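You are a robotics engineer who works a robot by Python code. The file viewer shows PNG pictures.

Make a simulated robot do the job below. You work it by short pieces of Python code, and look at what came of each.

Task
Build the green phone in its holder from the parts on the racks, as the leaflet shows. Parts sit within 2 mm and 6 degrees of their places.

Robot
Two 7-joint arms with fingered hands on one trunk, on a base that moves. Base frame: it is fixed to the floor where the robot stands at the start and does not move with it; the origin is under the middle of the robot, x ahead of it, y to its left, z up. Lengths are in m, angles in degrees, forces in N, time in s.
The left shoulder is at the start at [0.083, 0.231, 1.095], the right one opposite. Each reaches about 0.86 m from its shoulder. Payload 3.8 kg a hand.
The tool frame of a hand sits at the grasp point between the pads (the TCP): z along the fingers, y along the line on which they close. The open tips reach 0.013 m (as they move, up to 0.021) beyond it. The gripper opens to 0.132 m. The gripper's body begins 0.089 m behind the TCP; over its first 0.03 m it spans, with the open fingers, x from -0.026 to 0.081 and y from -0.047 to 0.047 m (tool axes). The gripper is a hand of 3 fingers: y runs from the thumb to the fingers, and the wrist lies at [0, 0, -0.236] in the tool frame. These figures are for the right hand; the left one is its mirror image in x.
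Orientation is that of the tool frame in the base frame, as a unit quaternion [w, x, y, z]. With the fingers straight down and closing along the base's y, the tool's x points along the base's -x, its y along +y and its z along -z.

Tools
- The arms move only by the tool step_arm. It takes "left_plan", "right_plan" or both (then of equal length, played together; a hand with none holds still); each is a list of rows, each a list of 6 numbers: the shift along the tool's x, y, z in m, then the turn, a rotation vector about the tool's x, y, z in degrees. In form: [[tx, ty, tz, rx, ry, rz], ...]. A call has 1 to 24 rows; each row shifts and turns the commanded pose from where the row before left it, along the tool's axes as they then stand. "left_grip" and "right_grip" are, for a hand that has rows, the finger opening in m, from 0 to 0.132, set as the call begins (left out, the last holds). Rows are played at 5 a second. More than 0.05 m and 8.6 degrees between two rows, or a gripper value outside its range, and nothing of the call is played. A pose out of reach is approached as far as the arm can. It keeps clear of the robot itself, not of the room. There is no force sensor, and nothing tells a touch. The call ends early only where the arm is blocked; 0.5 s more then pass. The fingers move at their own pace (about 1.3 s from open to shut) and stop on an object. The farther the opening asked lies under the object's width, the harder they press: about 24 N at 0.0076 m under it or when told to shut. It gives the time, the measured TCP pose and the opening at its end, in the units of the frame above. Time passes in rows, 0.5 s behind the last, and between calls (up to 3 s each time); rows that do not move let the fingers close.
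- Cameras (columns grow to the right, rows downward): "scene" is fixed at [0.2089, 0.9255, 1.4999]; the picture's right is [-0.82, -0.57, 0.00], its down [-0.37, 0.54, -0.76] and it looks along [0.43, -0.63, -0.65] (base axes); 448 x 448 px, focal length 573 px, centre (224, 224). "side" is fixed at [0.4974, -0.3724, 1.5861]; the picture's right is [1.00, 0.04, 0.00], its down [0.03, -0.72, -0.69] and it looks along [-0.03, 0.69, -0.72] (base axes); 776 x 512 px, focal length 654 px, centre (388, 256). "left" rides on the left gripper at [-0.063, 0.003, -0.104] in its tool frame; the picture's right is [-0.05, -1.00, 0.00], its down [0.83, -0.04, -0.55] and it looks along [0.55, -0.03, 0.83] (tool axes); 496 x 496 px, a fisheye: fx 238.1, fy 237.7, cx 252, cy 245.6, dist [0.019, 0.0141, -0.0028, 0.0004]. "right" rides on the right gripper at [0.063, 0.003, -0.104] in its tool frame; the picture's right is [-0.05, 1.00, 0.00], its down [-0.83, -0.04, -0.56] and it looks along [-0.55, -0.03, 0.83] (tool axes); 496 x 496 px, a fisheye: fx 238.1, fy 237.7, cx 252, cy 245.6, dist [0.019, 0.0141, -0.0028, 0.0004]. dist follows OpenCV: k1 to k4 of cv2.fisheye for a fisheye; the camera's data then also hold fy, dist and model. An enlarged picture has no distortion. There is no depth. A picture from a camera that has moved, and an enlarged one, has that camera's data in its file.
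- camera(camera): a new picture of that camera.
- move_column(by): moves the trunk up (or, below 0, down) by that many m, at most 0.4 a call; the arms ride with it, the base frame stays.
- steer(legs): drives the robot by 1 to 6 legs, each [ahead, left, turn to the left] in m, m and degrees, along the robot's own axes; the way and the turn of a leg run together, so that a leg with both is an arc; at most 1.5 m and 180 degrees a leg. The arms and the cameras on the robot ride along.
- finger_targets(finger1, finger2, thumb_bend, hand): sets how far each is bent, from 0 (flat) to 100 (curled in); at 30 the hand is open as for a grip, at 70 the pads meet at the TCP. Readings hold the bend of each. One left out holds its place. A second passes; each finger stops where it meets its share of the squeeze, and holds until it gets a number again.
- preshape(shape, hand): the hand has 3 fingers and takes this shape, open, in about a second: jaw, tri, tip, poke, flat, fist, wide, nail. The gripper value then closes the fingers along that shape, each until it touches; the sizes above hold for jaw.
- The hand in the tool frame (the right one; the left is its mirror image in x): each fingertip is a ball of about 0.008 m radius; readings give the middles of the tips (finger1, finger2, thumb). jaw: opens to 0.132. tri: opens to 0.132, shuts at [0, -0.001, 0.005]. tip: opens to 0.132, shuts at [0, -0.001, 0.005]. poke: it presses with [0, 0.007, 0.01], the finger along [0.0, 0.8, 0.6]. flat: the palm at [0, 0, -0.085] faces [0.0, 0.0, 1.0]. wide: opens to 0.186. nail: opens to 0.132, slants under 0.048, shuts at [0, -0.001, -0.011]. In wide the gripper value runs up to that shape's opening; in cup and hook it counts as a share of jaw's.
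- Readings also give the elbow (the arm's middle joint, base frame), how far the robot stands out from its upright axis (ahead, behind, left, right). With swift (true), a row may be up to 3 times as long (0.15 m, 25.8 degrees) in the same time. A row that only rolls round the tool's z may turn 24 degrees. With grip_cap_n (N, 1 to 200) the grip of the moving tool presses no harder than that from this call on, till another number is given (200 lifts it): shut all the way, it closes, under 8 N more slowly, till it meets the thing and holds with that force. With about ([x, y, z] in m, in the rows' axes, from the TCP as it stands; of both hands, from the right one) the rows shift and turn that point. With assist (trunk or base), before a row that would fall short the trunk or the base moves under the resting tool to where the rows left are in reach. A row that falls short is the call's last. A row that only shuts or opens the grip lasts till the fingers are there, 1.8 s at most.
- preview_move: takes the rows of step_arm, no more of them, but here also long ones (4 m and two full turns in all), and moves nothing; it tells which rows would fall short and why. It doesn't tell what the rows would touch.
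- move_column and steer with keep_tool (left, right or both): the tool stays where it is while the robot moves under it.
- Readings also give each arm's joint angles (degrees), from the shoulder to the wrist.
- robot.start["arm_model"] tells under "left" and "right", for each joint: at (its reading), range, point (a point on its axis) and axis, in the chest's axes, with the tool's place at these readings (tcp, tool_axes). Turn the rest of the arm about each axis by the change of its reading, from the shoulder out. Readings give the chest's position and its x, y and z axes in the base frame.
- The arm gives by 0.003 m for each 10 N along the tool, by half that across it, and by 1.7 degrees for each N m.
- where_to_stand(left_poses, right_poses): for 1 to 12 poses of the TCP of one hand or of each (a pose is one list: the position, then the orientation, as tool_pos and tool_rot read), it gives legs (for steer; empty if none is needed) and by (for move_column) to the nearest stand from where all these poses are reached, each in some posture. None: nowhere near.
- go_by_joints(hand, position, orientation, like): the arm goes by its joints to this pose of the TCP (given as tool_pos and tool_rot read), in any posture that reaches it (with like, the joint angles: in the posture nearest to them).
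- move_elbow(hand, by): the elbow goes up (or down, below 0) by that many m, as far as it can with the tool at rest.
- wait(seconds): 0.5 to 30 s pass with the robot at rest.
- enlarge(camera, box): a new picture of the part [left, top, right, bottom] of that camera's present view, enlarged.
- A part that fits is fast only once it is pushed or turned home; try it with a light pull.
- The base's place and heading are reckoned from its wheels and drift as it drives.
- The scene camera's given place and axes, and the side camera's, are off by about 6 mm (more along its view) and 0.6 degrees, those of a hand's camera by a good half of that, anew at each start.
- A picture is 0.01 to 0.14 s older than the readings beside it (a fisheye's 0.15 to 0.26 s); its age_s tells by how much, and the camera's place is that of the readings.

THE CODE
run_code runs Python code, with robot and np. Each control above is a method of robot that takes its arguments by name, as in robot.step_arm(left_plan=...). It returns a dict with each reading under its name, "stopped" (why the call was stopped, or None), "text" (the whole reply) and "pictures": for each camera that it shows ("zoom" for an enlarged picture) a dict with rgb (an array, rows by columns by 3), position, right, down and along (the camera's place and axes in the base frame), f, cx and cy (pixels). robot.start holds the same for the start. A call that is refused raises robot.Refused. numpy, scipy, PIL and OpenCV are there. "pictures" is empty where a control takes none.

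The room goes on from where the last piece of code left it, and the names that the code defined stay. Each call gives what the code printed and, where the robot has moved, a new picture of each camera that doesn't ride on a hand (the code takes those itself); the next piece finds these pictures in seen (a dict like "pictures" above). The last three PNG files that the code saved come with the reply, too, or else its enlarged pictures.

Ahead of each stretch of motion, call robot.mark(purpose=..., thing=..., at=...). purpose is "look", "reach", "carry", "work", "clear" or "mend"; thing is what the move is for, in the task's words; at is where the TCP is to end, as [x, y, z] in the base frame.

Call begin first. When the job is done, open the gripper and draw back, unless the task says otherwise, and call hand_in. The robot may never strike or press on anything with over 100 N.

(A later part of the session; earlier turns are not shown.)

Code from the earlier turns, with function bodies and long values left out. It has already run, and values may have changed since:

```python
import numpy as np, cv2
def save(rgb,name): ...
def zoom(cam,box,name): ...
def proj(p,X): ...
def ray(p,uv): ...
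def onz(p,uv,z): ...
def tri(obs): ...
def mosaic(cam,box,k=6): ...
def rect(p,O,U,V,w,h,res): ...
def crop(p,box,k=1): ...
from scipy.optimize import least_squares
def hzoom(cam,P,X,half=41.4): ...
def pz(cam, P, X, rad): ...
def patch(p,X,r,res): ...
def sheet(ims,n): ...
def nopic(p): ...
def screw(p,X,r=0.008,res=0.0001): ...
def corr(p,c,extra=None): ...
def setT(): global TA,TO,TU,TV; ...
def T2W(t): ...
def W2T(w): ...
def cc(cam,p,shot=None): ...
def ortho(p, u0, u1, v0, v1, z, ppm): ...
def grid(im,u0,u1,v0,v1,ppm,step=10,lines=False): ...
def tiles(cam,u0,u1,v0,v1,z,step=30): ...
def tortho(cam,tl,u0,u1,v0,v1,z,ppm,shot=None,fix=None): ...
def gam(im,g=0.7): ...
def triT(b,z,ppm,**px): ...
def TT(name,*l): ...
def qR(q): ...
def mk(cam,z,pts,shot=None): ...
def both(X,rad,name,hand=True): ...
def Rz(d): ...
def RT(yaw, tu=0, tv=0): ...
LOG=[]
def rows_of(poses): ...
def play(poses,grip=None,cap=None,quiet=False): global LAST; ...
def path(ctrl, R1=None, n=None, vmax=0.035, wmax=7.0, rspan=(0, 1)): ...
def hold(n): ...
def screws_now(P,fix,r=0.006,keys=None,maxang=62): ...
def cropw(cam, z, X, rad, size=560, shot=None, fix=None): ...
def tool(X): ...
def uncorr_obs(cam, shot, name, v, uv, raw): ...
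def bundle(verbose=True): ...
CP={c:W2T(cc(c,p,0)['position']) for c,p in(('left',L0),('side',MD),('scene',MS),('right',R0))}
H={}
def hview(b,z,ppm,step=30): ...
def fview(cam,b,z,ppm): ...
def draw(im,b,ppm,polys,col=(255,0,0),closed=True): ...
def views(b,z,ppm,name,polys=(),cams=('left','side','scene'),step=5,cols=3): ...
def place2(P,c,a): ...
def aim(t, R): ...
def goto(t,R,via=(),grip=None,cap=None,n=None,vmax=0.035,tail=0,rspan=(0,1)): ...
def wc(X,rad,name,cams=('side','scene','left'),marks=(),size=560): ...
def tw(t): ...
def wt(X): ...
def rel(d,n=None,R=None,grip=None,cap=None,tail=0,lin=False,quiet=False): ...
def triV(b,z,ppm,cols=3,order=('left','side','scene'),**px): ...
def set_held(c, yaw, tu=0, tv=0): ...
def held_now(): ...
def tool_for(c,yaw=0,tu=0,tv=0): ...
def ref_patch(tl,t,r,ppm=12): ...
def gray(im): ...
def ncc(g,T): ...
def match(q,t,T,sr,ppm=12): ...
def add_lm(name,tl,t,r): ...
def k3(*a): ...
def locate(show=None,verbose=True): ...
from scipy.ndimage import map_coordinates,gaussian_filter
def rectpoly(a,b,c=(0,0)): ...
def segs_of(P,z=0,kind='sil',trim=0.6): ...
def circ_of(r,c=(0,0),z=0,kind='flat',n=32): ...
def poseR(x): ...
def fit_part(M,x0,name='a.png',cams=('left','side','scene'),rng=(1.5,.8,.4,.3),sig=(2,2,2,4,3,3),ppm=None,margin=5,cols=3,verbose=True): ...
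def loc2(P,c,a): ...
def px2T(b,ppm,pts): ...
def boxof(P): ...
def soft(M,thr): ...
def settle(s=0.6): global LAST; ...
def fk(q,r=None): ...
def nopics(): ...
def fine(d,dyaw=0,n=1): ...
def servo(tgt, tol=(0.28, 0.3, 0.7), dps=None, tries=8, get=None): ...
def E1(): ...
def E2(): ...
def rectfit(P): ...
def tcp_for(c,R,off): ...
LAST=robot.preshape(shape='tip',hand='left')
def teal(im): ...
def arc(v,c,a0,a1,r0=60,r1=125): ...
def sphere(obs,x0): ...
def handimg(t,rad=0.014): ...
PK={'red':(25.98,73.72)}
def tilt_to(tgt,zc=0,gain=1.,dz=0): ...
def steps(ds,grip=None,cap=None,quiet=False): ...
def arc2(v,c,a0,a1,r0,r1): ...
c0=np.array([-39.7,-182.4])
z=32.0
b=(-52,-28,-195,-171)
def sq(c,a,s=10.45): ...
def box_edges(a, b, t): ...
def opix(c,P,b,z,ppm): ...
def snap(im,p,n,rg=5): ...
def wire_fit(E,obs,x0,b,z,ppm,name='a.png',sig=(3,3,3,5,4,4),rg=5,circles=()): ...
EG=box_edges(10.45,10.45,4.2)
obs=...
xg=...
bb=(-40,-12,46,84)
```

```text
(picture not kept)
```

```python
set_held(xg[:3],xg[3],1.7,-4.0)
H['dp']=np.array([-0.1,0.9,-1.9]);H['dr']=np.array([0,-0.1,0.2])
tg=np.r_[PK['gold'],24.5];t,R=tool_for(tg,-0.3);print(t.round(2))
robot.mark(purpose='carry',thing='gold camera',at=list(T2W(t-[0,0,3])))
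goto(t,R,via=[(-46,-150,62),(t[0],t[1]-20,62)],vmax=0.04)
settle(0.7);locate()
c,e=held_now();print(c.round(2),e.round(2))
def draw_wire(E,x,b,z,ppm,name,cams=('left','scene'),extra=()):
    ims=[]
    for c in cams:
        im=grid(hview(b,z,ppm) if c=='left' else fview(c,b,z,ppm),*b,ppm,5)
        def ln(P,col):
            e=opix(c,P,b,z,ppm)
            for i in range(len(e)-1):cv2.line(im,tuple(np.round(e[i]*16).astype(int)),tuple(np.round(e[i+1]*16).astype(int)),col,1,cv2.LINE_AA,4)
        for k in E:ln(E[k]@poseR(x).T+np.asarray(x[:3]),(255,0,0) if k[0]=='t' else (0,200,255))
        for P,zz in extra:
            P=np.asarray(P);ln(np.c_[np.r_[P,P[:1]],np.full(len(P)+1,zz)],(255,255,0))
        ims.append(im)
    save(sheet(ims,len(ims)),name);return ims
b=(-38,-12,46,72)
draw_wire(EG,np.r_[c,e],b,20,22,'a.png',extra=[(sq(PK['gold'],-0.3,11.2),14.8)])
nopics()
```

```text
held at [-6.37 -2.37 11.09]
[-32.64  58.34  36.02]
t 103.0 n 10 cmdT [-32.5  57.4  37.9] err [-1.8  2.5  1.2] [ 0.23 -0.06 -0.07] w 0.0002 stopped None
t 103.7 read-cmd [-1.8  2.3  1.4] w 0.0002
loc 7/7 B-- S+- H+ M-- uc0 uc1 uc2 rms 0.5 ex [-1.1  0.5  1.7] [ 0.04 -0.03 -0.01] TCP [-35.49  59.33  35.89] -cmd [-2.95  1.89 -2.02] [ 0.4  -0.31 -0.06]
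[-29.41  59.19  24.4 ] [-0.56  0.41 -0.21]
at 104 s; pictures: scene, side, a.png, dot.png
```

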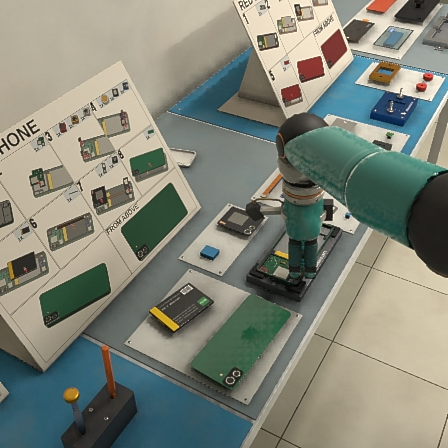

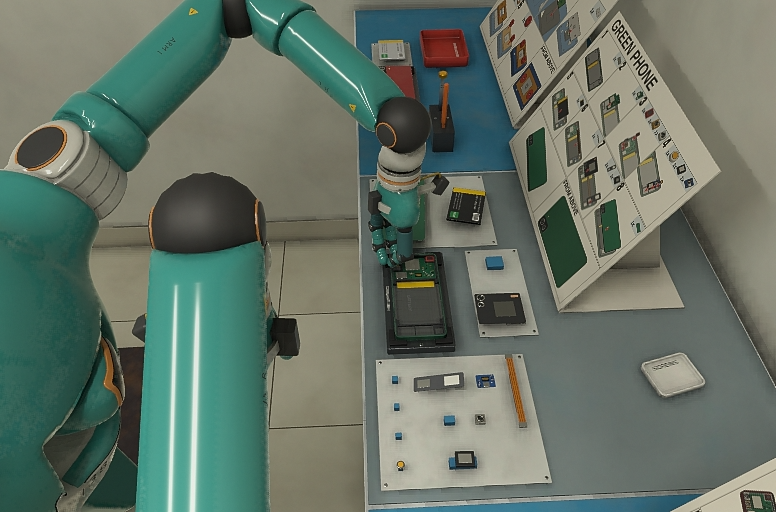

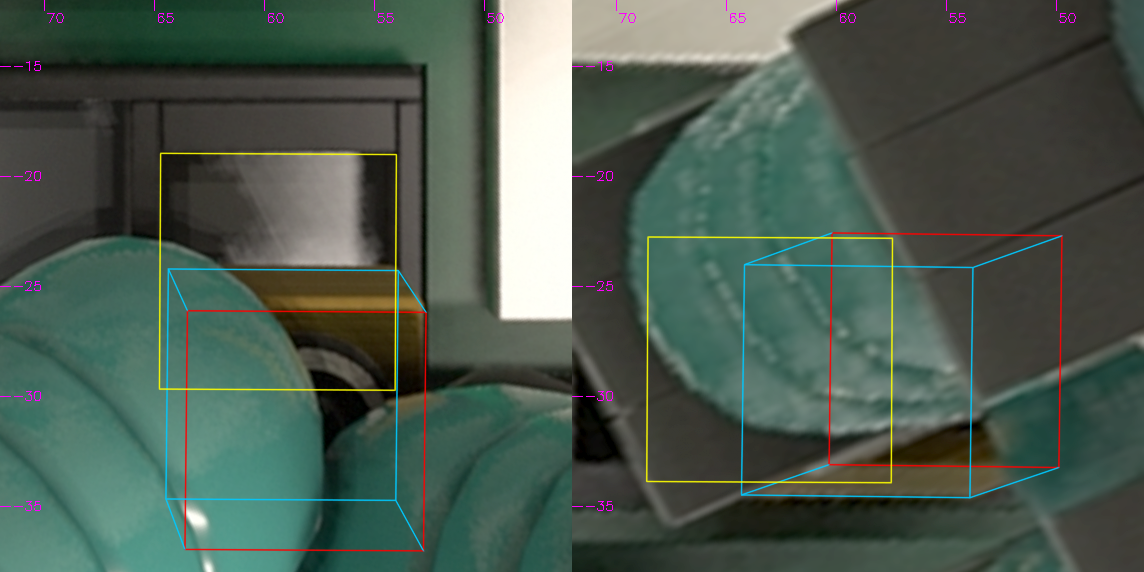

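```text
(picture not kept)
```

```python
b=(-40,-18,48,70);z=24
draw_wire(EG,np.r_[c,e],b,z,24,'a.png',cams=('left','side','scene'))
views(b,z,24,'b.png')
print(LAST['left_fingertips'],LAST['left_joint angles'])
nopics()
```

```text
[[-0.0119, 0.0072, 0.0059], [0.0121, 0.0038, 0.0042], [-0.0007, -0.0061, 0.0045]] [128.7, 89.3, -109.0, 108.1, -71.9, 73.5, -23.2]
at 104 s; pictures: a.png, b.png, dot.png
```

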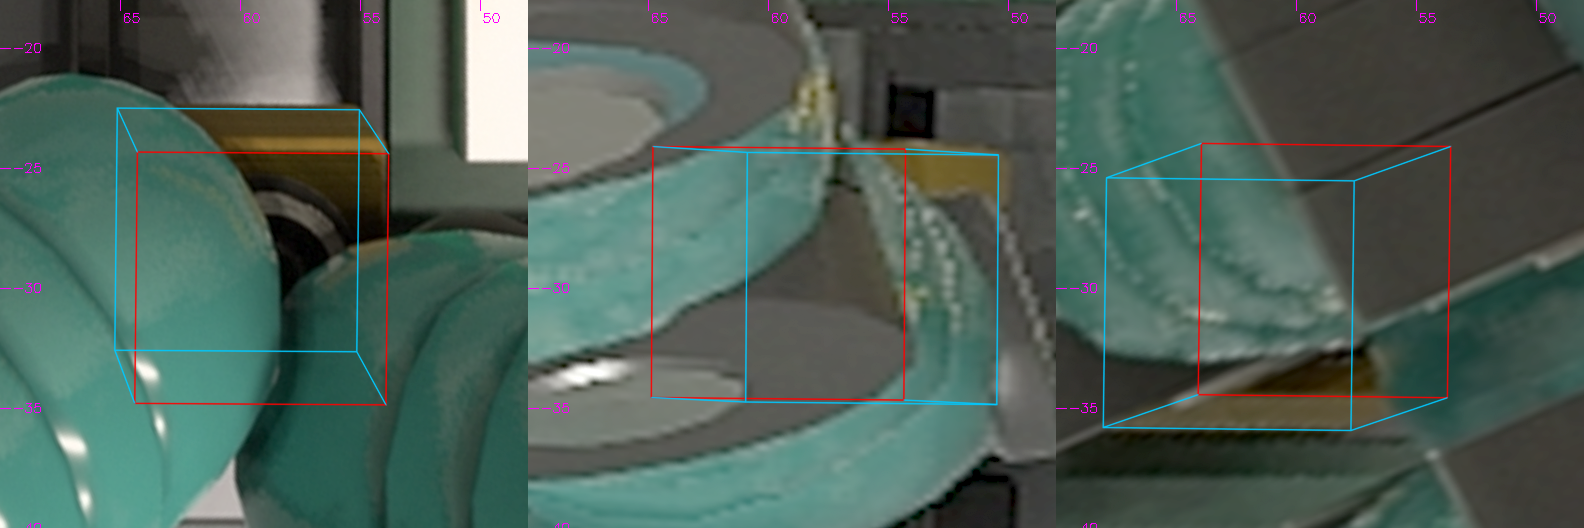

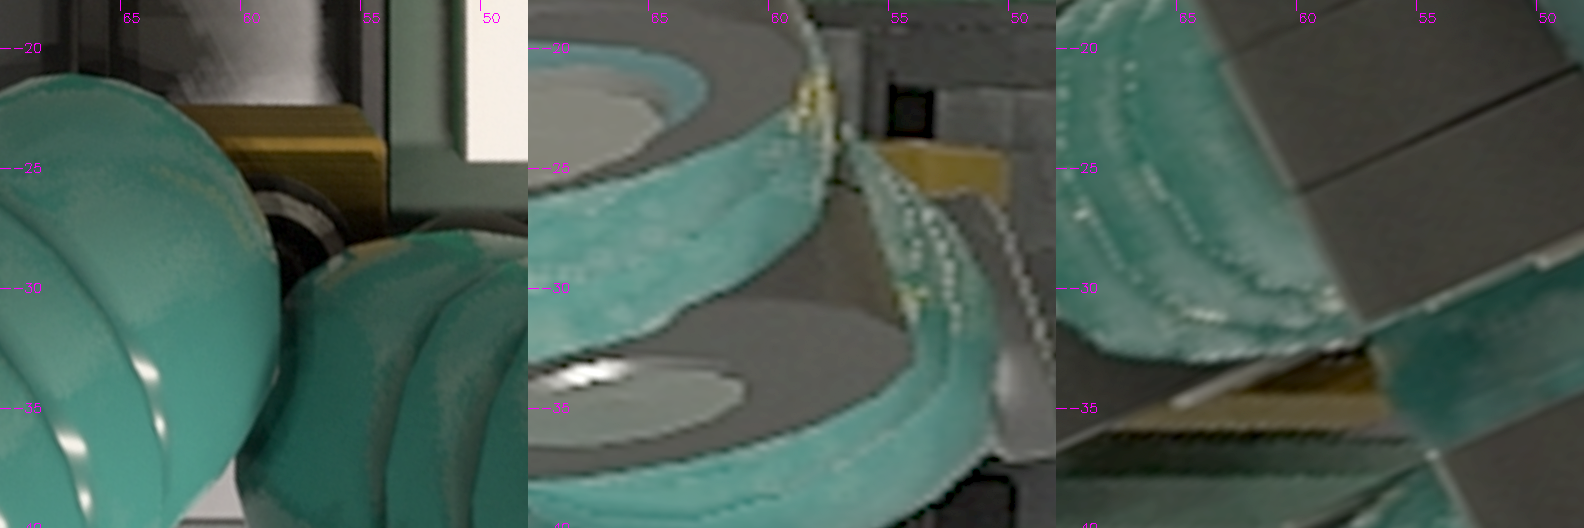

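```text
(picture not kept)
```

```python
def cham_edges(a,b_,t,cf):
    E=box_edges(a,b_,t);T_=box_edges(a-2*cf,b_-2*cf,t)
    for k in list(E):
        if k[0]=='t':E['s'+k[1:]]=E[k]-[0,0,cf];E[k]=T_[k]
        elif k[0] in '+-':E[k][0,2]=-cf
    return E
obs={'left':[('t+u',(260,153)),('t+u',(310,153)),('t+u',(365,153)),('s+u',(240,138)),('s+u',(300,138)),('s+u',(365,138)),('b+u',(200,104)),('b+u',(280,104)),('b+u',(345,104)),('s-v',(386,170)),('s-v',(386,215)),('+u-v',(370,122))],
 'side':[('+u-v',(930-528,145)),('+u-v',(960-528,147)),('+u-v',(990-528,149)),('b-v',(1007-528,165)),('b-v',(1007-528,185))],
 'scene':[('b-u',(1170-1056,430)),('b-u',(1260-1056,431)),('b-u',(1340-1056,433)),('t-u',(1260-1056,393)),('t-u',(1340-1056,393))]}
for t_ in (4.0,4.2,4.4):
    EG=cham_edges(10.45,10.45,t_,0.43)
    xg=wire_fit(EG,obs,np.r_[c,e],b,z,24,name='a.png' if t_==4.2 else None,rg=4)
nopics()
```

```text
fit [-29.31  58.98  23.78   1.37  -2.77   1.79] sd [0.04 0.05 0.09 0.58 1.61 0.68] res [ 1.7  0.9  0.6  0.5 -0.2 -0.4  0.  -0.8 -0.2  1.2  0.9 -4.1 -1.2  0.2 -0.2 -0.5 -0.6  1.   0.3 -1.  -1.8 -3.3]
fit [-29.26  59.04  23.98   1.45  -3.12   2.87] sd [0.04 0.06 0.1  0.62 1.78 0.67] res [ 1.7  0.9  0.7  0.7 -0.2 -0.4 -0.  -0.8 -0.2  1.5  1.  -3.5 -0.9  0.3 -0.2 -0.7 -0.9  1.1  0.2 -1.2 -3.2 -5. ]
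fit [-29.21  59.1   24.18   1.48  -3.46   3.87] sd [0.04 0.06 0.1  0.62 1.83 0.64] res [ 1.8  1.   0.7  0.8 -0.  -0.2 -0.  -0.8 -0.3  1.7  1.  -3.1 -0.6  0.5 -0.3 -1.4 -0.6  1.1  0.2 -1.3 -4.7 -6.2]
at 104 s; pictures: a.png, dot.png
```

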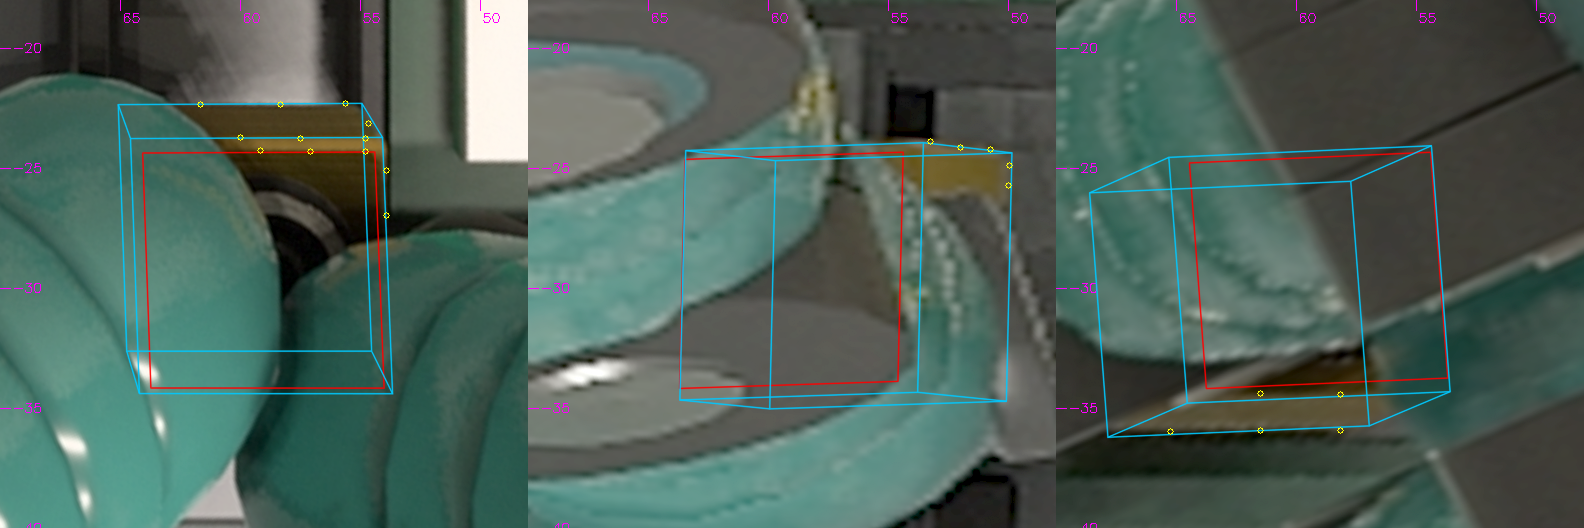

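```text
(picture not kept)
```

```python
am=robot.start['arm_model']['left'];print(am.keys() if isinstance(am,dict) else am)
try:
    for j in am['joints']:print(j['at'],j['range'])
except Exception as ex:print(am)
for p,R_,r in LOG[-32:]:
    print(r['t'],W2T(p).round(1),((np.array(r['left_tool_pos'])-p)*1e3).round(1),r['left_joint angles'])
print(LAST['text'])
```

```text
dict_keys(['at', 'range', 'point', 'axis', 'slides', 'tcp', 'tool_axes'])
{'at': [155.13, 90.61, -98.6, 81.02, -66.71, 115.16, -65.94], 'range': [[-66.0, 170.0], [-23.0, 147.0], [-147.0, 147.0], [2.0, 144.0], [-164.0, 164.0], [-115.0, 115.0], [-172.0, 172.0]], 'point': [[0.02, 0.1739, 0.0], [0.0286, 0.2314, 0.0372], [0.0402, 0.3126, 0.0885], [0.0831, 0.487, 0.2283], [0.1362, 0.4788, 0.3123], [0.2468, 0.4044, 0.4645], [0.2716, 0.4044, 0.4154]], 'axis': [[0.0, -0.9553, -0.2955], [-0.9072, -0.1243, 0.4018], [-0.12, -0.8391, -0.5305], [0.8367, 0.2021, -0.509], [-0.5465, 0.3678, -0.7523], [0.3631, 0.9136, 0.1829], [-0.4507, 0.0004, 0.8927]], 'slides': [False, False, False, False, False, False, False], 'tcp': [0.3533, 0.4043, 0.2535], 'tool_axes': [[-0.8927, -0.0013, -0.4507], [-0.0009, 1.0, -0.0009], [0.4507, -0.0004, -0.8927]]}
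39.5 [  -6.5 -256.5   46.9] [ 0.4  0.2 -0.2] [131.1, 40.0, -100.2, 85.8, -69.1, 73.0, 6.3]
42.9 [  -5.6 -254.5   14.5] [ 2.7 -0.2  0.8] [128.2, 39.1, -101.3, 85.6, -71.6, 70.3, 6.6]
44.2 [  -7.2 -254.1   12.6] [1.9 0.9 2.4] [128.1, 39.0, -102.0, 86.1, -71.6, 69.3, 6.9]
45.6 [  -7.2 -254.1   12.6] [1.6 0.8 2.4] [128.1, 39.0, -102.0, 86.2, -71.5, 69.3, 7.0]
47.3 [  -7.2 -254.1   20.6] [ 1.3 -0.4 -0.4] [128.5, 39.2, -101.6, 86.0, -71.0, 70.1, 6.7]
51.6 [19.3 72.8 39.7] [ 0.4 -0.1  1. ] [125.7, 84.3, -106.8, 97.9, -74.0, 73.4, -26.8]
53.1 [19.9 73.3 34.9] [ 0.2  0.  -0.9] [125.0, 84.2, -106.8, 97.8, -74.3, 72.7, -26.8]
54.5 [19.9 73.3 34.9] [-0.4 -1.3  1.1] [125.3, 86.0, -106.7, 100.9, -77.0, 70.5, -24.7]
55.9 [19.9 73.3 34.3] [ 0.   0.2 -0.1] [125.5, 85.3, -107.0, 101.1, -78.2, 71.2, -23.6]
57.2 [19.9 73.3 34.3] [0.4 0.1 0.1] [125.2, 86.1, -106.7, 101.6, -78.0, 70.1, -23.9]
59.0 [19.9 73.3 34.3] [ 0.4 -0.2  0.2] [125.2, 86.1, -106.7, 101.6, -78.0, 70.1, -23.9]
61.2 [17.8 93.  37.9] [0.7 0.2 1.1] [124.4, 86.5, -106.2, 97.1, -74.4, 73.6, -29.6]
63.3 [16.6 92.4 29.8] [ 1.6 -1.1  4.1] [123.6, 86.4, -106.1, 97.4, -74.7, 72.7, -29.4]
65.3 [18.  81.2 30.5] [0.8 0.5 0.9] [124.6, 85.0, -107.4, 97.9, -74.6, 72.0, -27.7]
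67.0 [18.  85.7 30.5] [ 0.4 -0.8  0.3] [124.3, 85.4, -107.3, 97.4, -74.3, 72.2, -28.9]
68.4 [18.  87.8 29.6] [ 0.2 -0.7  0.9] [124.2, 85.6, -107.2, 97.3, -74.4, 72.1, -29.2]
70.1 [18.  88.2 25.2] [ 2.1 -2.9  6.4] [123.9, 85.5, -107.0, 97.3, -74.3, 71.7, -29.2]
72.2 [10.4 48.2 43.7] [ 0.6 -1.1  0.4] [125.8, 83.1, -105.1, 100.9, -74.7, 73.8, -22.2]
75.1 [18.4 88.8 24.7] [-0.4 -3.9  6.5] [125.0, 85.9, -108.0, 97.7, -74.0, 71.4, -29.3]
77.6 [26.4 88.1 33.2] [ 0.9 -0.9 -0.4] [123.2, 84.9, -105.0, 95.4, -74.4, 73.5, -53.2]
79.0 [26.1 88.1 30.7] [1.3 1.4 0.9] [123.0, 85.0, -105.1, 95.5, -74.5, 73.2, -53.1]
80.3 [26.1 85.7 30.7] [ 1.4 -0.5 -0.3] [123.0, 84.7, -105.0, 95.6, -74.5, 73.2, -52.7]
81.9 [26.1 88.7 25.9] [ 1.  -0.7  3.7] [126.0, 85.0, -108.3, 95.5, -73.3, 72.1, -53.6]
83.7 [26.1 84.6 27.2] [ 1.2 -0.3  2.7] [126.0, 84.9, -108.2, 96.1, -73.6, 72.1, -52.8]
88.2 [26.5 91.8 29.2] [ 0.1 -1.   3.2] [125.6, 85.3, -107.7, 95.3, -73.4, 72.9, -54.1]
89.8 [26.5 93.5 25.6] [ 0.3 -2.7  6.8] [125.3, 85.5, -107.5, 95.2, -73.3, 72.5, -54.4]
91.7 [18.2 71.5 46.6] [ 1.6 -1.4  0.3] [127.5, 84.5, -106.3, 98.1, -73.8, 75.6, -49.7]
95.6 [ -47.1 -181.2   25.6] [ 0.8  0.  -0.1] [133.2, 54.0, -105.0, 105.9, -73.0, 67.1, 2.0]
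96.7 [ -46.3 -180.6   25. ] [-1.2 -0.4  0.4] [133.0, 54.1, -105.0, 105.8, -73.0, 67.0, 1.8]
98.3 [ -46.3 -180.6   25. ] [-1.3 -0.6  0.6] [133.0, 54.1, -105.0, 105.8, -73.0, 67.0, 1.8]
100.1 [ -46.3 -180.6   44. ] [ 0.7 -0.2  1.2] [134.5, 55.0, -103.7, 105.6, -71.2, 69.3, 1.0]
103.0 [-32.5  57.4  37.9] [-1.8  2.5  1.2] [128.7, 89.3, -109.0, 108.0, -71.8, 73.5, -23.3]
t: 103.7
left_tool_pos: [0.4719, 0.3251, 0.8651]
left_tool_rot: [-0.035, -0.241, 0.97, -0.013]
left_width: 0.0002
left_shape: tip
left_bend: [71.0, 72.0, 70.0]
left_fingertips: [[-0.0119, 0.0072, 0.0059], [0.0121, 0.0038, 0.0042], [-0.0007, -0.0061, 0.0045]]
left_joint angles: [128.7, 89.3, -109.0, 108.1, -71.9, 73.5, -23.2]
left_elbow: [0.2508, 0.4966, 1.1839]
right_tool_pos: [0.366, -0.0619, 1.0568]
right_tool_rot: [0.0, 0.001, 1.0, 0.0]
right_width: 0.1319
right_shape: jaw
right_bend: [30.0, 30.0, 30.0]
right_fingertips: [[0.0118, 0.0743, 0.0056], [-0.0128, 0.0738, 0.0053], [0.0001, -0.0752, 0.0035]]
right_joint angles: [124.0, 51.8, -50.9, 114.4, 116.3, -109.9, 8.1]
right_elbow: [0.3793, -0.3406, 1.1801]
trunk travel left (down, up): [-0.376, 0.106]
robot x, y, heading: [-0.003, 0.0008, 0.0]
stands out: [0.56, 0.28, 0.575, 0.408]
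chest position: [0.0402, 0.0011, 1.0771]
chest axes: [[0.8951, 0.0, -0.446], [0.0, 1.0, 0.0], [0.446, 0.0, 0.8951]]
at 104 s; pictures: none, as the robot has not moved
```

```python
set_held([-29.33,59.0,23.95],0.5,-1.5,1.5)
fine((1.3,-0.4,-2.0),dyaw=-0.5,n=2)
print(W2T(H['p']).round(2))
c,e=held_now();b=(-38,-12,46,72)
draw_wire(EG,np.r_[c,e],b,17,22,'a.png',extra=[(sq(PK['gold'],-0.3,11.2),14.8)],cams=('left','side','scene'))
nopics()
```

```text
held at [-6.4  -2.58 11.54]
t 105.3 read-cmd [-0.6  1.1  0.6] w 0.0002
ask [ 1.3 -0.4 -2.   0.   0.  -0.5] got [ 2.32 -1.56 -2.55 -0.27  0.39 -0.51] n 6 dp [-1.93  0.73 -2.58] ex [-0.9  1.1  2.1]
   held [-27.09  57.33  21.36] [-0.04 -1.75  1.9 ]
[-33.17  57.77  33.34]
at 105 s; pictures: scene, side, a.png, dot.png
```

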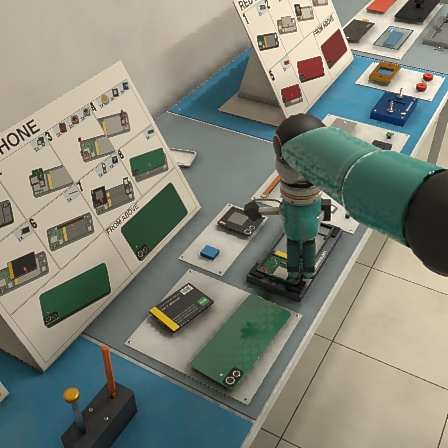

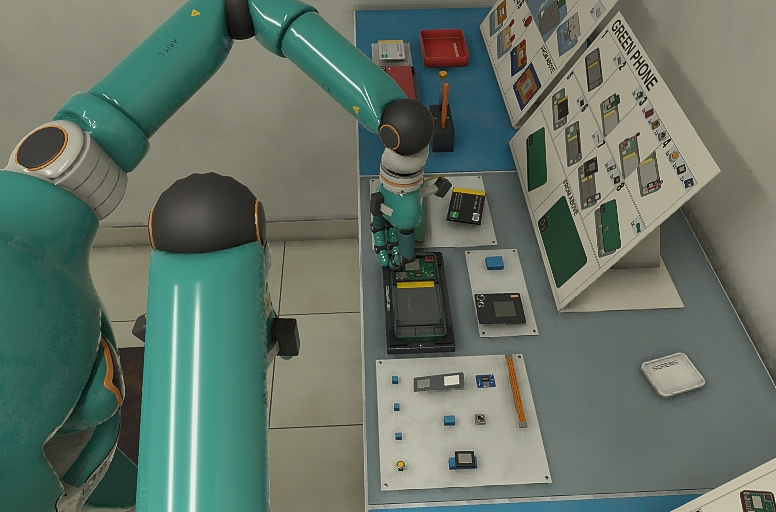

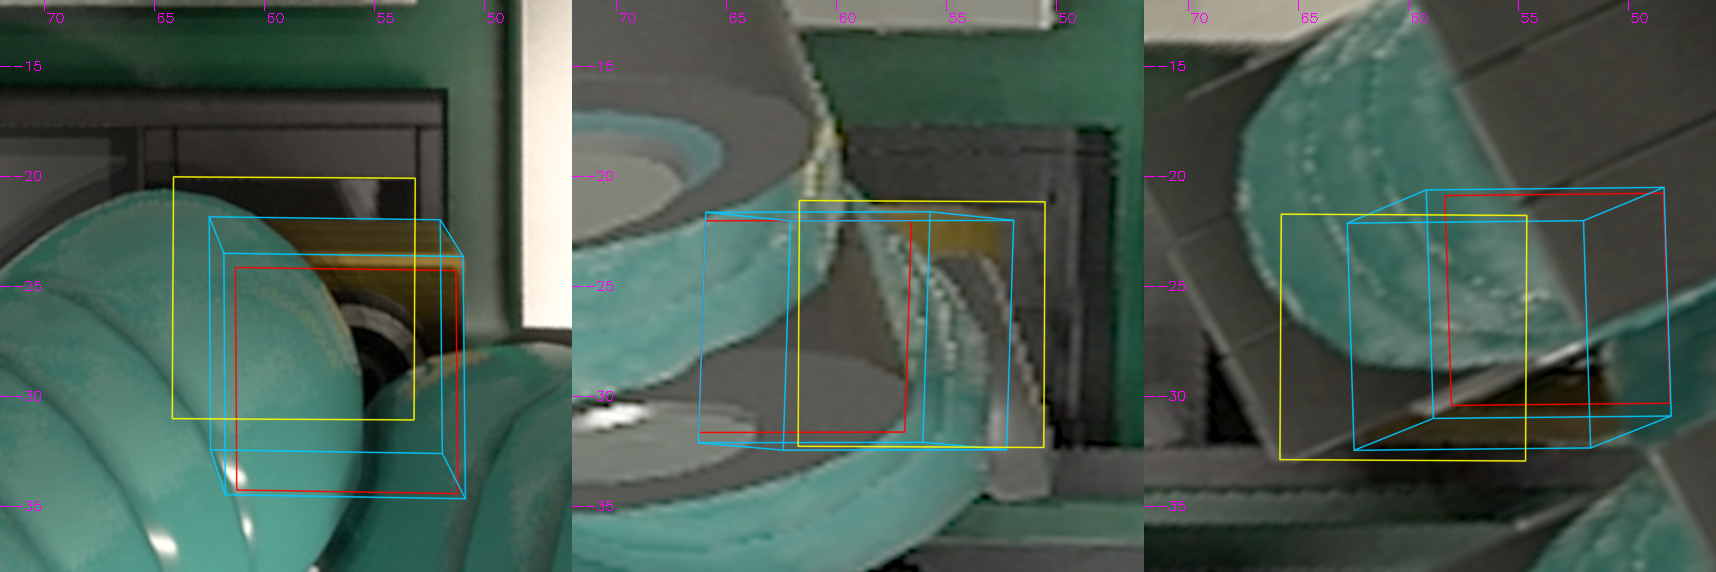

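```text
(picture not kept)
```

```python
locate(show='c.png')
b=(-36,-14,46,68);z=17
views(b,z,26,'b.png')
nopics()
```

```text
loc 6/6 B-- S+- H+ uc0 uc1 uc2 rms 0.4 ex [-0.9  1.1  2.1] [ 0.01 -0.16  0.09] TCP [-33.17  57.77  33.34] -cmd [-1.93  0.73 -2.58] [ 0.14  0.08 -0.07]
at 105 s; pictures: c.png, b.png, dot.png
```

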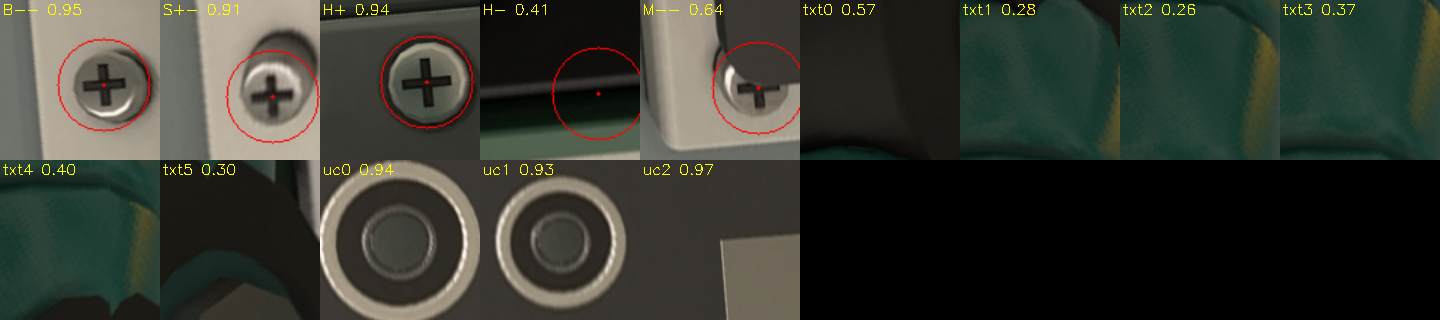

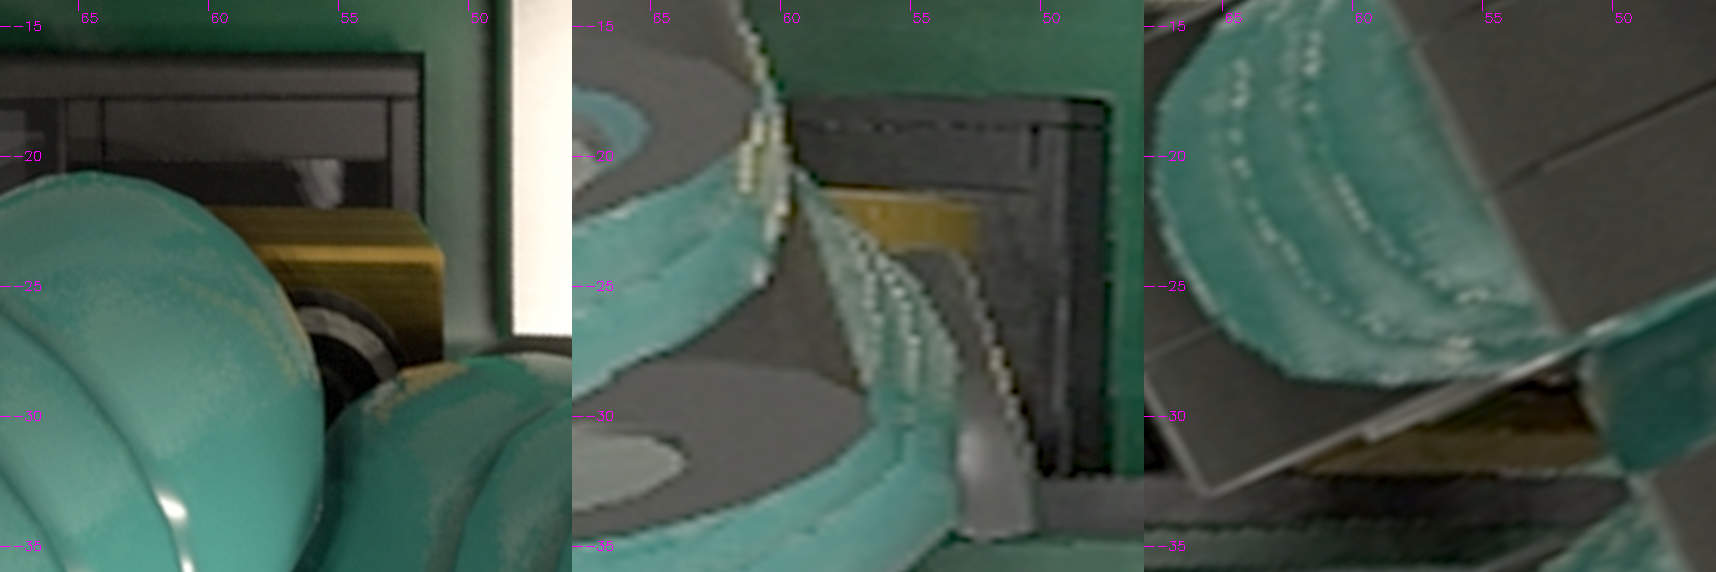

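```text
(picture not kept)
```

```python
obs={'left':[('t+u',(300,261)),('t+u',(360,262)),('t+u',(420,262)),('s+u',(290,247)),('s+u',(350,247)),('s+u',(415,248)),('b+u',(240,206)),('b+u',(320,208)),('b+u',(400,209)),('s-v',(443,280)),('s-v',(443,335))],
 'side':[('+u-v',(890-572,191)),('+u-v',(930-572,196)),('+u-v',(965-572,200)),('b-v',(980-572,218)),('b-v',(979-572,238))],
 'scene':[('b-u',(1340-1144,472)),('b-u',(1450-1144,473)),('b-u',(1560-1144,474)),('t-u',(1450-1144,428)),('t-u',(1540-1144,428))]}
for t_ in (3.8,4.0,4.2):
    EG=cham_edges(10.45,10.45,t_,0.43)
    xg=wire_fit(EG,obs,np.r_[c,e],b,z,26,name='a.png' if t_==4.0 else None,rg=4,sig=(1,1,1,2,2,2))
    print('  bottom centre',(xg[:3]+poseR(xg)@[0,0,-t_]).round(2))
# pocket: -v inner edge and +u inner edge
print('corner (+u,-v)',triT(b,z,26,left=(389,158),side=(1037-572,189)))
print('outer corner',triT(b,z,26,left=(418,56),side=(1060-572,100)))
nopics()
```

```text
fit [-27.05  57.37  21.06   0.49  -3.13   1.08] sd [0.03 0.05 0.07 0.52 1.29 0.67] res [ 1.   0.5  0.4 -0.6 -0.2 -0.1  0.4 -0.  -1.4 -0.6  1.  -1.6 -2.6  0.7 -0.3 -0.5  1.   0.2 -2.1 -1.  -1.6]
  bottom centre [-27.12  57.16  17.26]
fit [-27.    57.41  21.24   0.6   -3.6    2.02] sd [0.04 0.05 0.08 0.58 1.46 0.65] res [ 1.2  0.6  1.2 -0.  -0.1 -0.6  0.1 -0.3 -1.2 -0.1  0.8 -1.2 -2.4  0.7 -0.5 -0.9  1.4  0.1 -2.8 -2.  -2.8]
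  bottom centre [-27.14  57.16  17.25]
fit [-26.97  57.43  21.41   0.83  -3.41   2.81] sd [0.04 0.05 0.09 0.61 1.56 0.67] res [ 1.6  0.7  1.  -0.1 -0.4  0.   0.1 -0.6 -1.7  0.   0.6 -0.8 -2.3  0.6 -0.8 -0.6  1.8  0.2 -2.7 -3.1 -3.6]
  bottom centre [-27.18  57.18  17.22]
corner (+u,-v) (array([-21.11,  52.36,  14.55]), np.float64(0.0))
outer corner (array([-17.41,  51.31,  14.55]), np.float64(0.3))
at 105 s; pictures: a.png, dot.png
```

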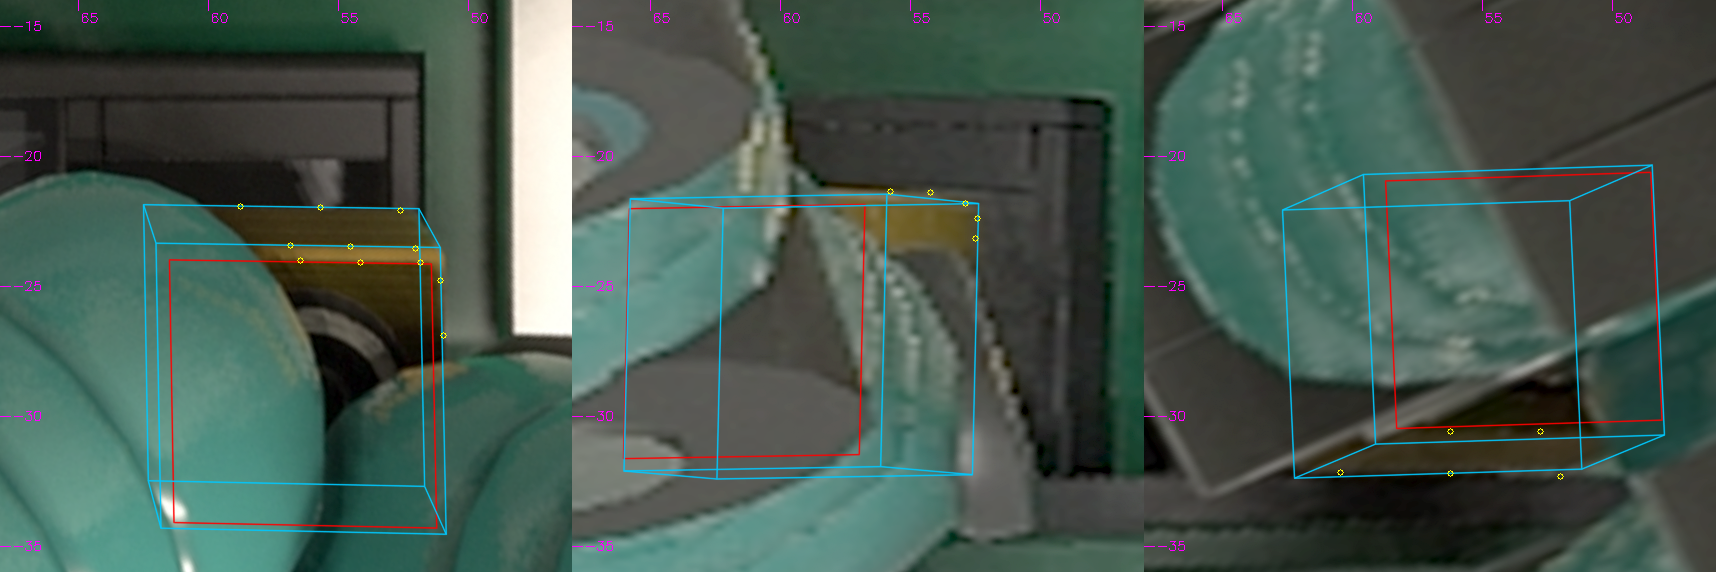

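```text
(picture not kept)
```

```python
set_held([-27.02,57.39,21.2],0.3,-3.0,1.6)
EG=cham_edges(10.45,10.45,3.95,0.43)
tilt_to((-26.62,57.98),zc=3.0)
c,e=held_now();print(W2T(H['p']).round(2))
PK['gold']=(-26.66,58.03)
draw_wire(EG,np.r_[c,e],b,z,26,'a.png',extra=[(sq(PK['gold'],-0.3,11.2),14.6)],cams=('left','side','scene'))
views(b,z,26,'b.png')
nopics()
```

```text
held at [-6.5  -2.55 11.69]
tilt [ 2.83 -1.83]
t 106.8 read-cmd [-1.1  1.5  0.6] w 0.0002
TCP moved [0.47 0.53 0.78] dp [-1.46  1.26 -1.8 ] held [-26.13  58.46  22.2 ] [ 0.34 -0.46 -0.44] mid [-26.1   58.43  19.2 ] n 8
[-32.7   58.3   34.12]
at 107 s; pictures: scene, side, a.png, b.png, dot.png
```

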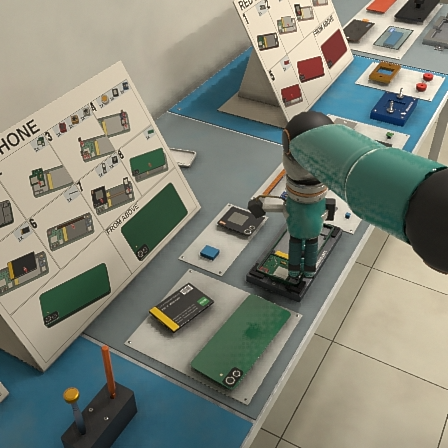

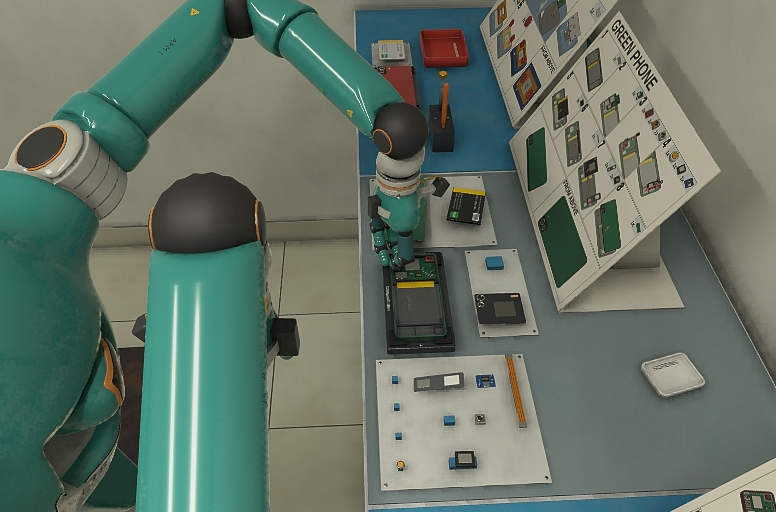

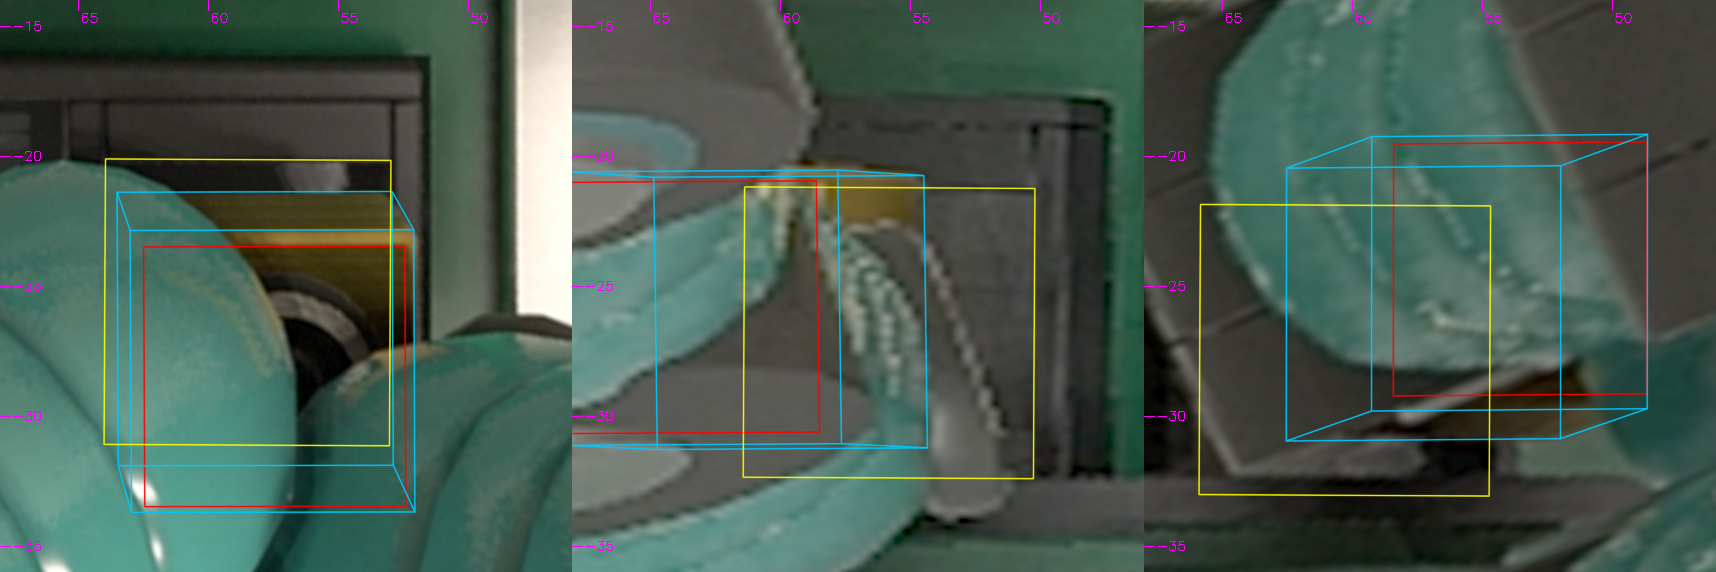

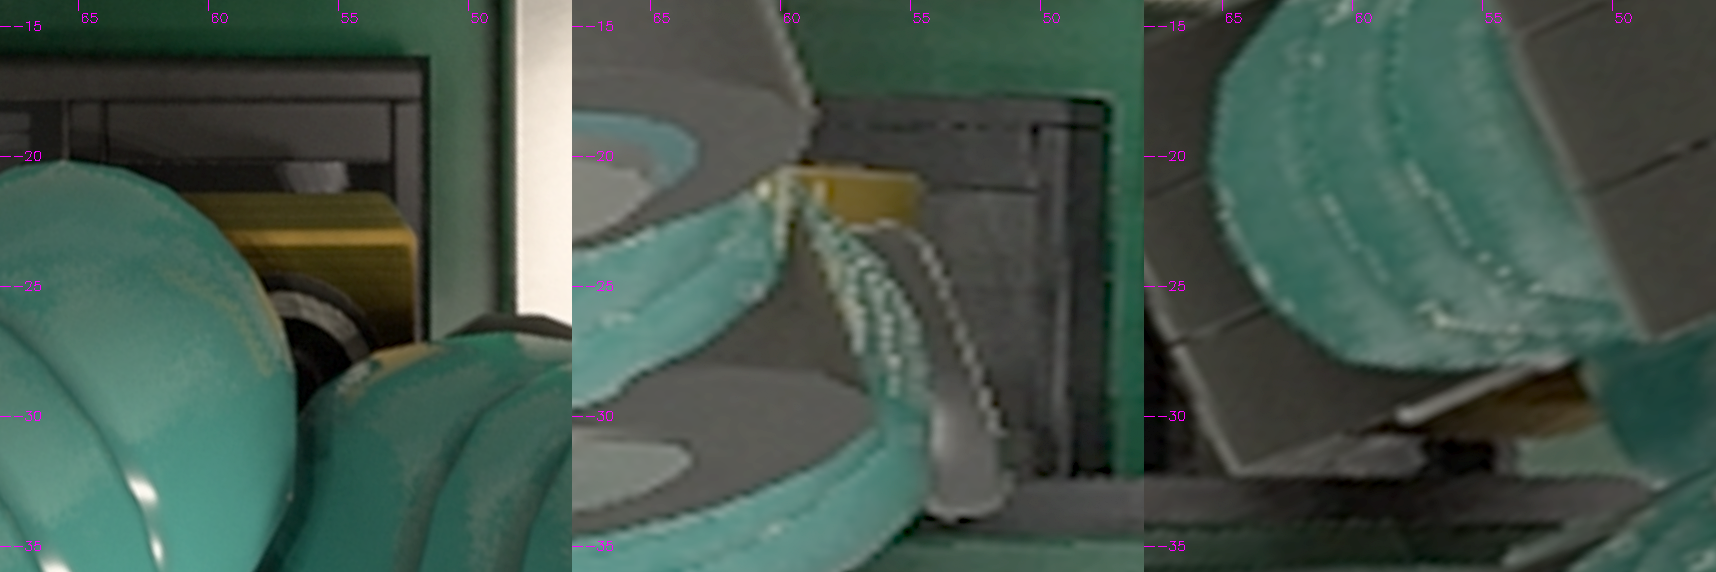

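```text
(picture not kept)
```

```python
fine((-0.2,-0.4,-0.6),n=1)
c,e=held_now();print(W2T(H['p']).round(2))
draw_wire(EG,np.r_[c,e],b,z,26,'a.png',extra=[(sq(PK['gold'],-0.3,11.2),14.6)],cams=('left','side','scene'))
nopics()
```

```text
t 107.9 read-cmd [1.2 0.8 1.1] w 0.0002
ask [-0.2 -0.4 -0.6  0.   0.   0. ] got [ 0.5  -0.87 -0.04  0.    0.02 -0.01] n 8 dp [-0.76  0.79 -1.24] ex [-1.8  1.2  1.4]
   held [-25.63  57.59  22.16] [ 0.33 -0.46 -0.42]
[-32.2   57.43  34.08]
at 108 s; pictures: scene, side, a.png, dot.png
```

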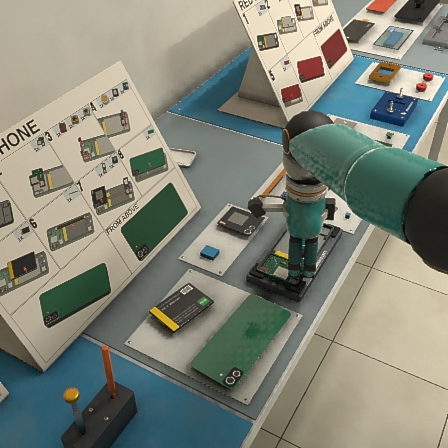

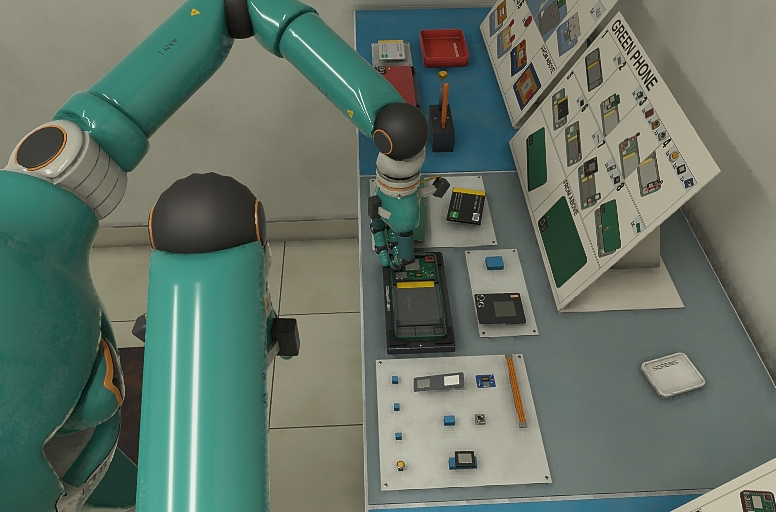

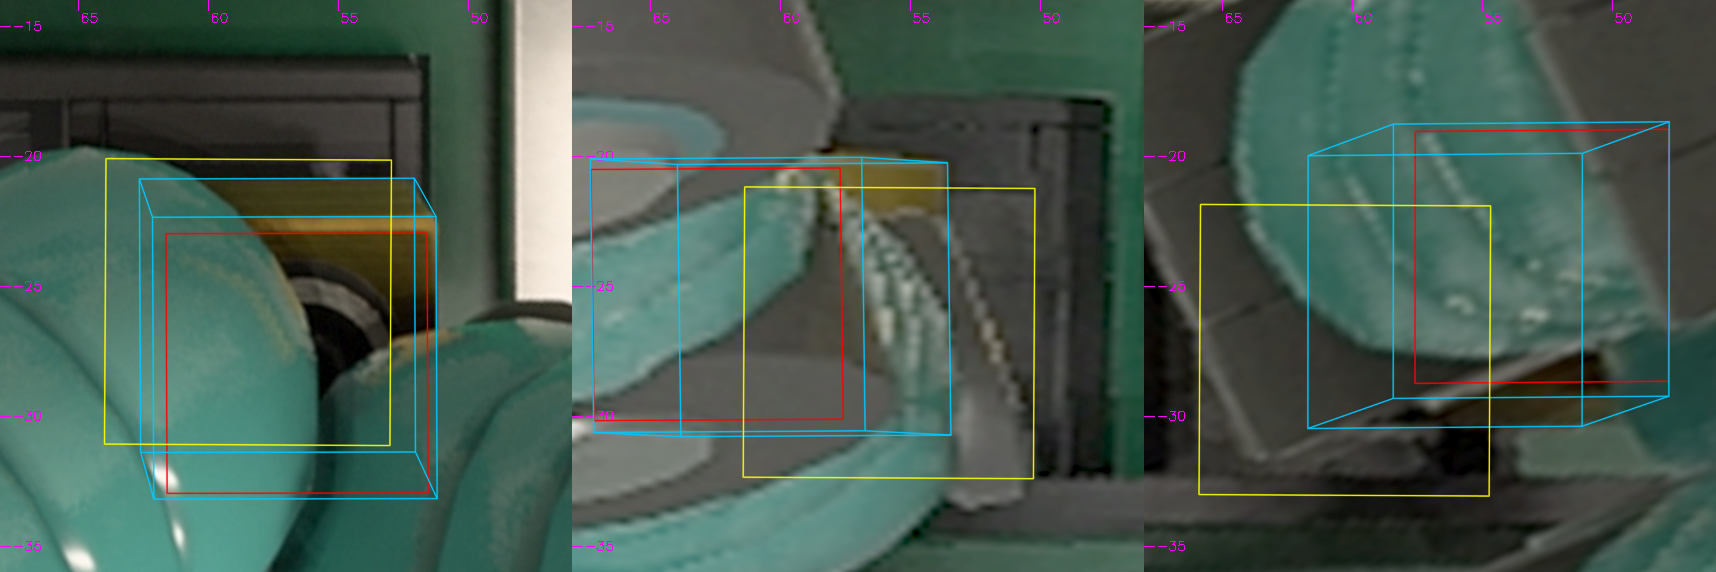

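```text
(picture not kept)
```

```python
fine((-1.01,0.14,-0.7),n=1)
c,e=held_now();print(W2T(H['p']).round(2))
draw_wire(EG,np.r_[c,e],b,z,26,'a.png',extra=[(sq(PK['gold'],-0.3,11.2),14.6)],cams=('left','side','scene'))
nopics()
```

```text
t 109.1 read-cmd [0.8 0.6 0.4] w 0.0002
ask [-1.01  0.14 -0.7   0.    0.    0.  ] got [-1.38  0.4   0.01  0.   -0.02  0.  ] n 8 dp [-1.13  1.05 -0.53] ex [-0.7 -0.3  1.9]
   held [-27.    57.99  22.17] [ 0.34 -0.45 -0.45]
[-33.58  57.84  34.09]
at 109 s; pictures: scene, side, a.png, dot.png
```

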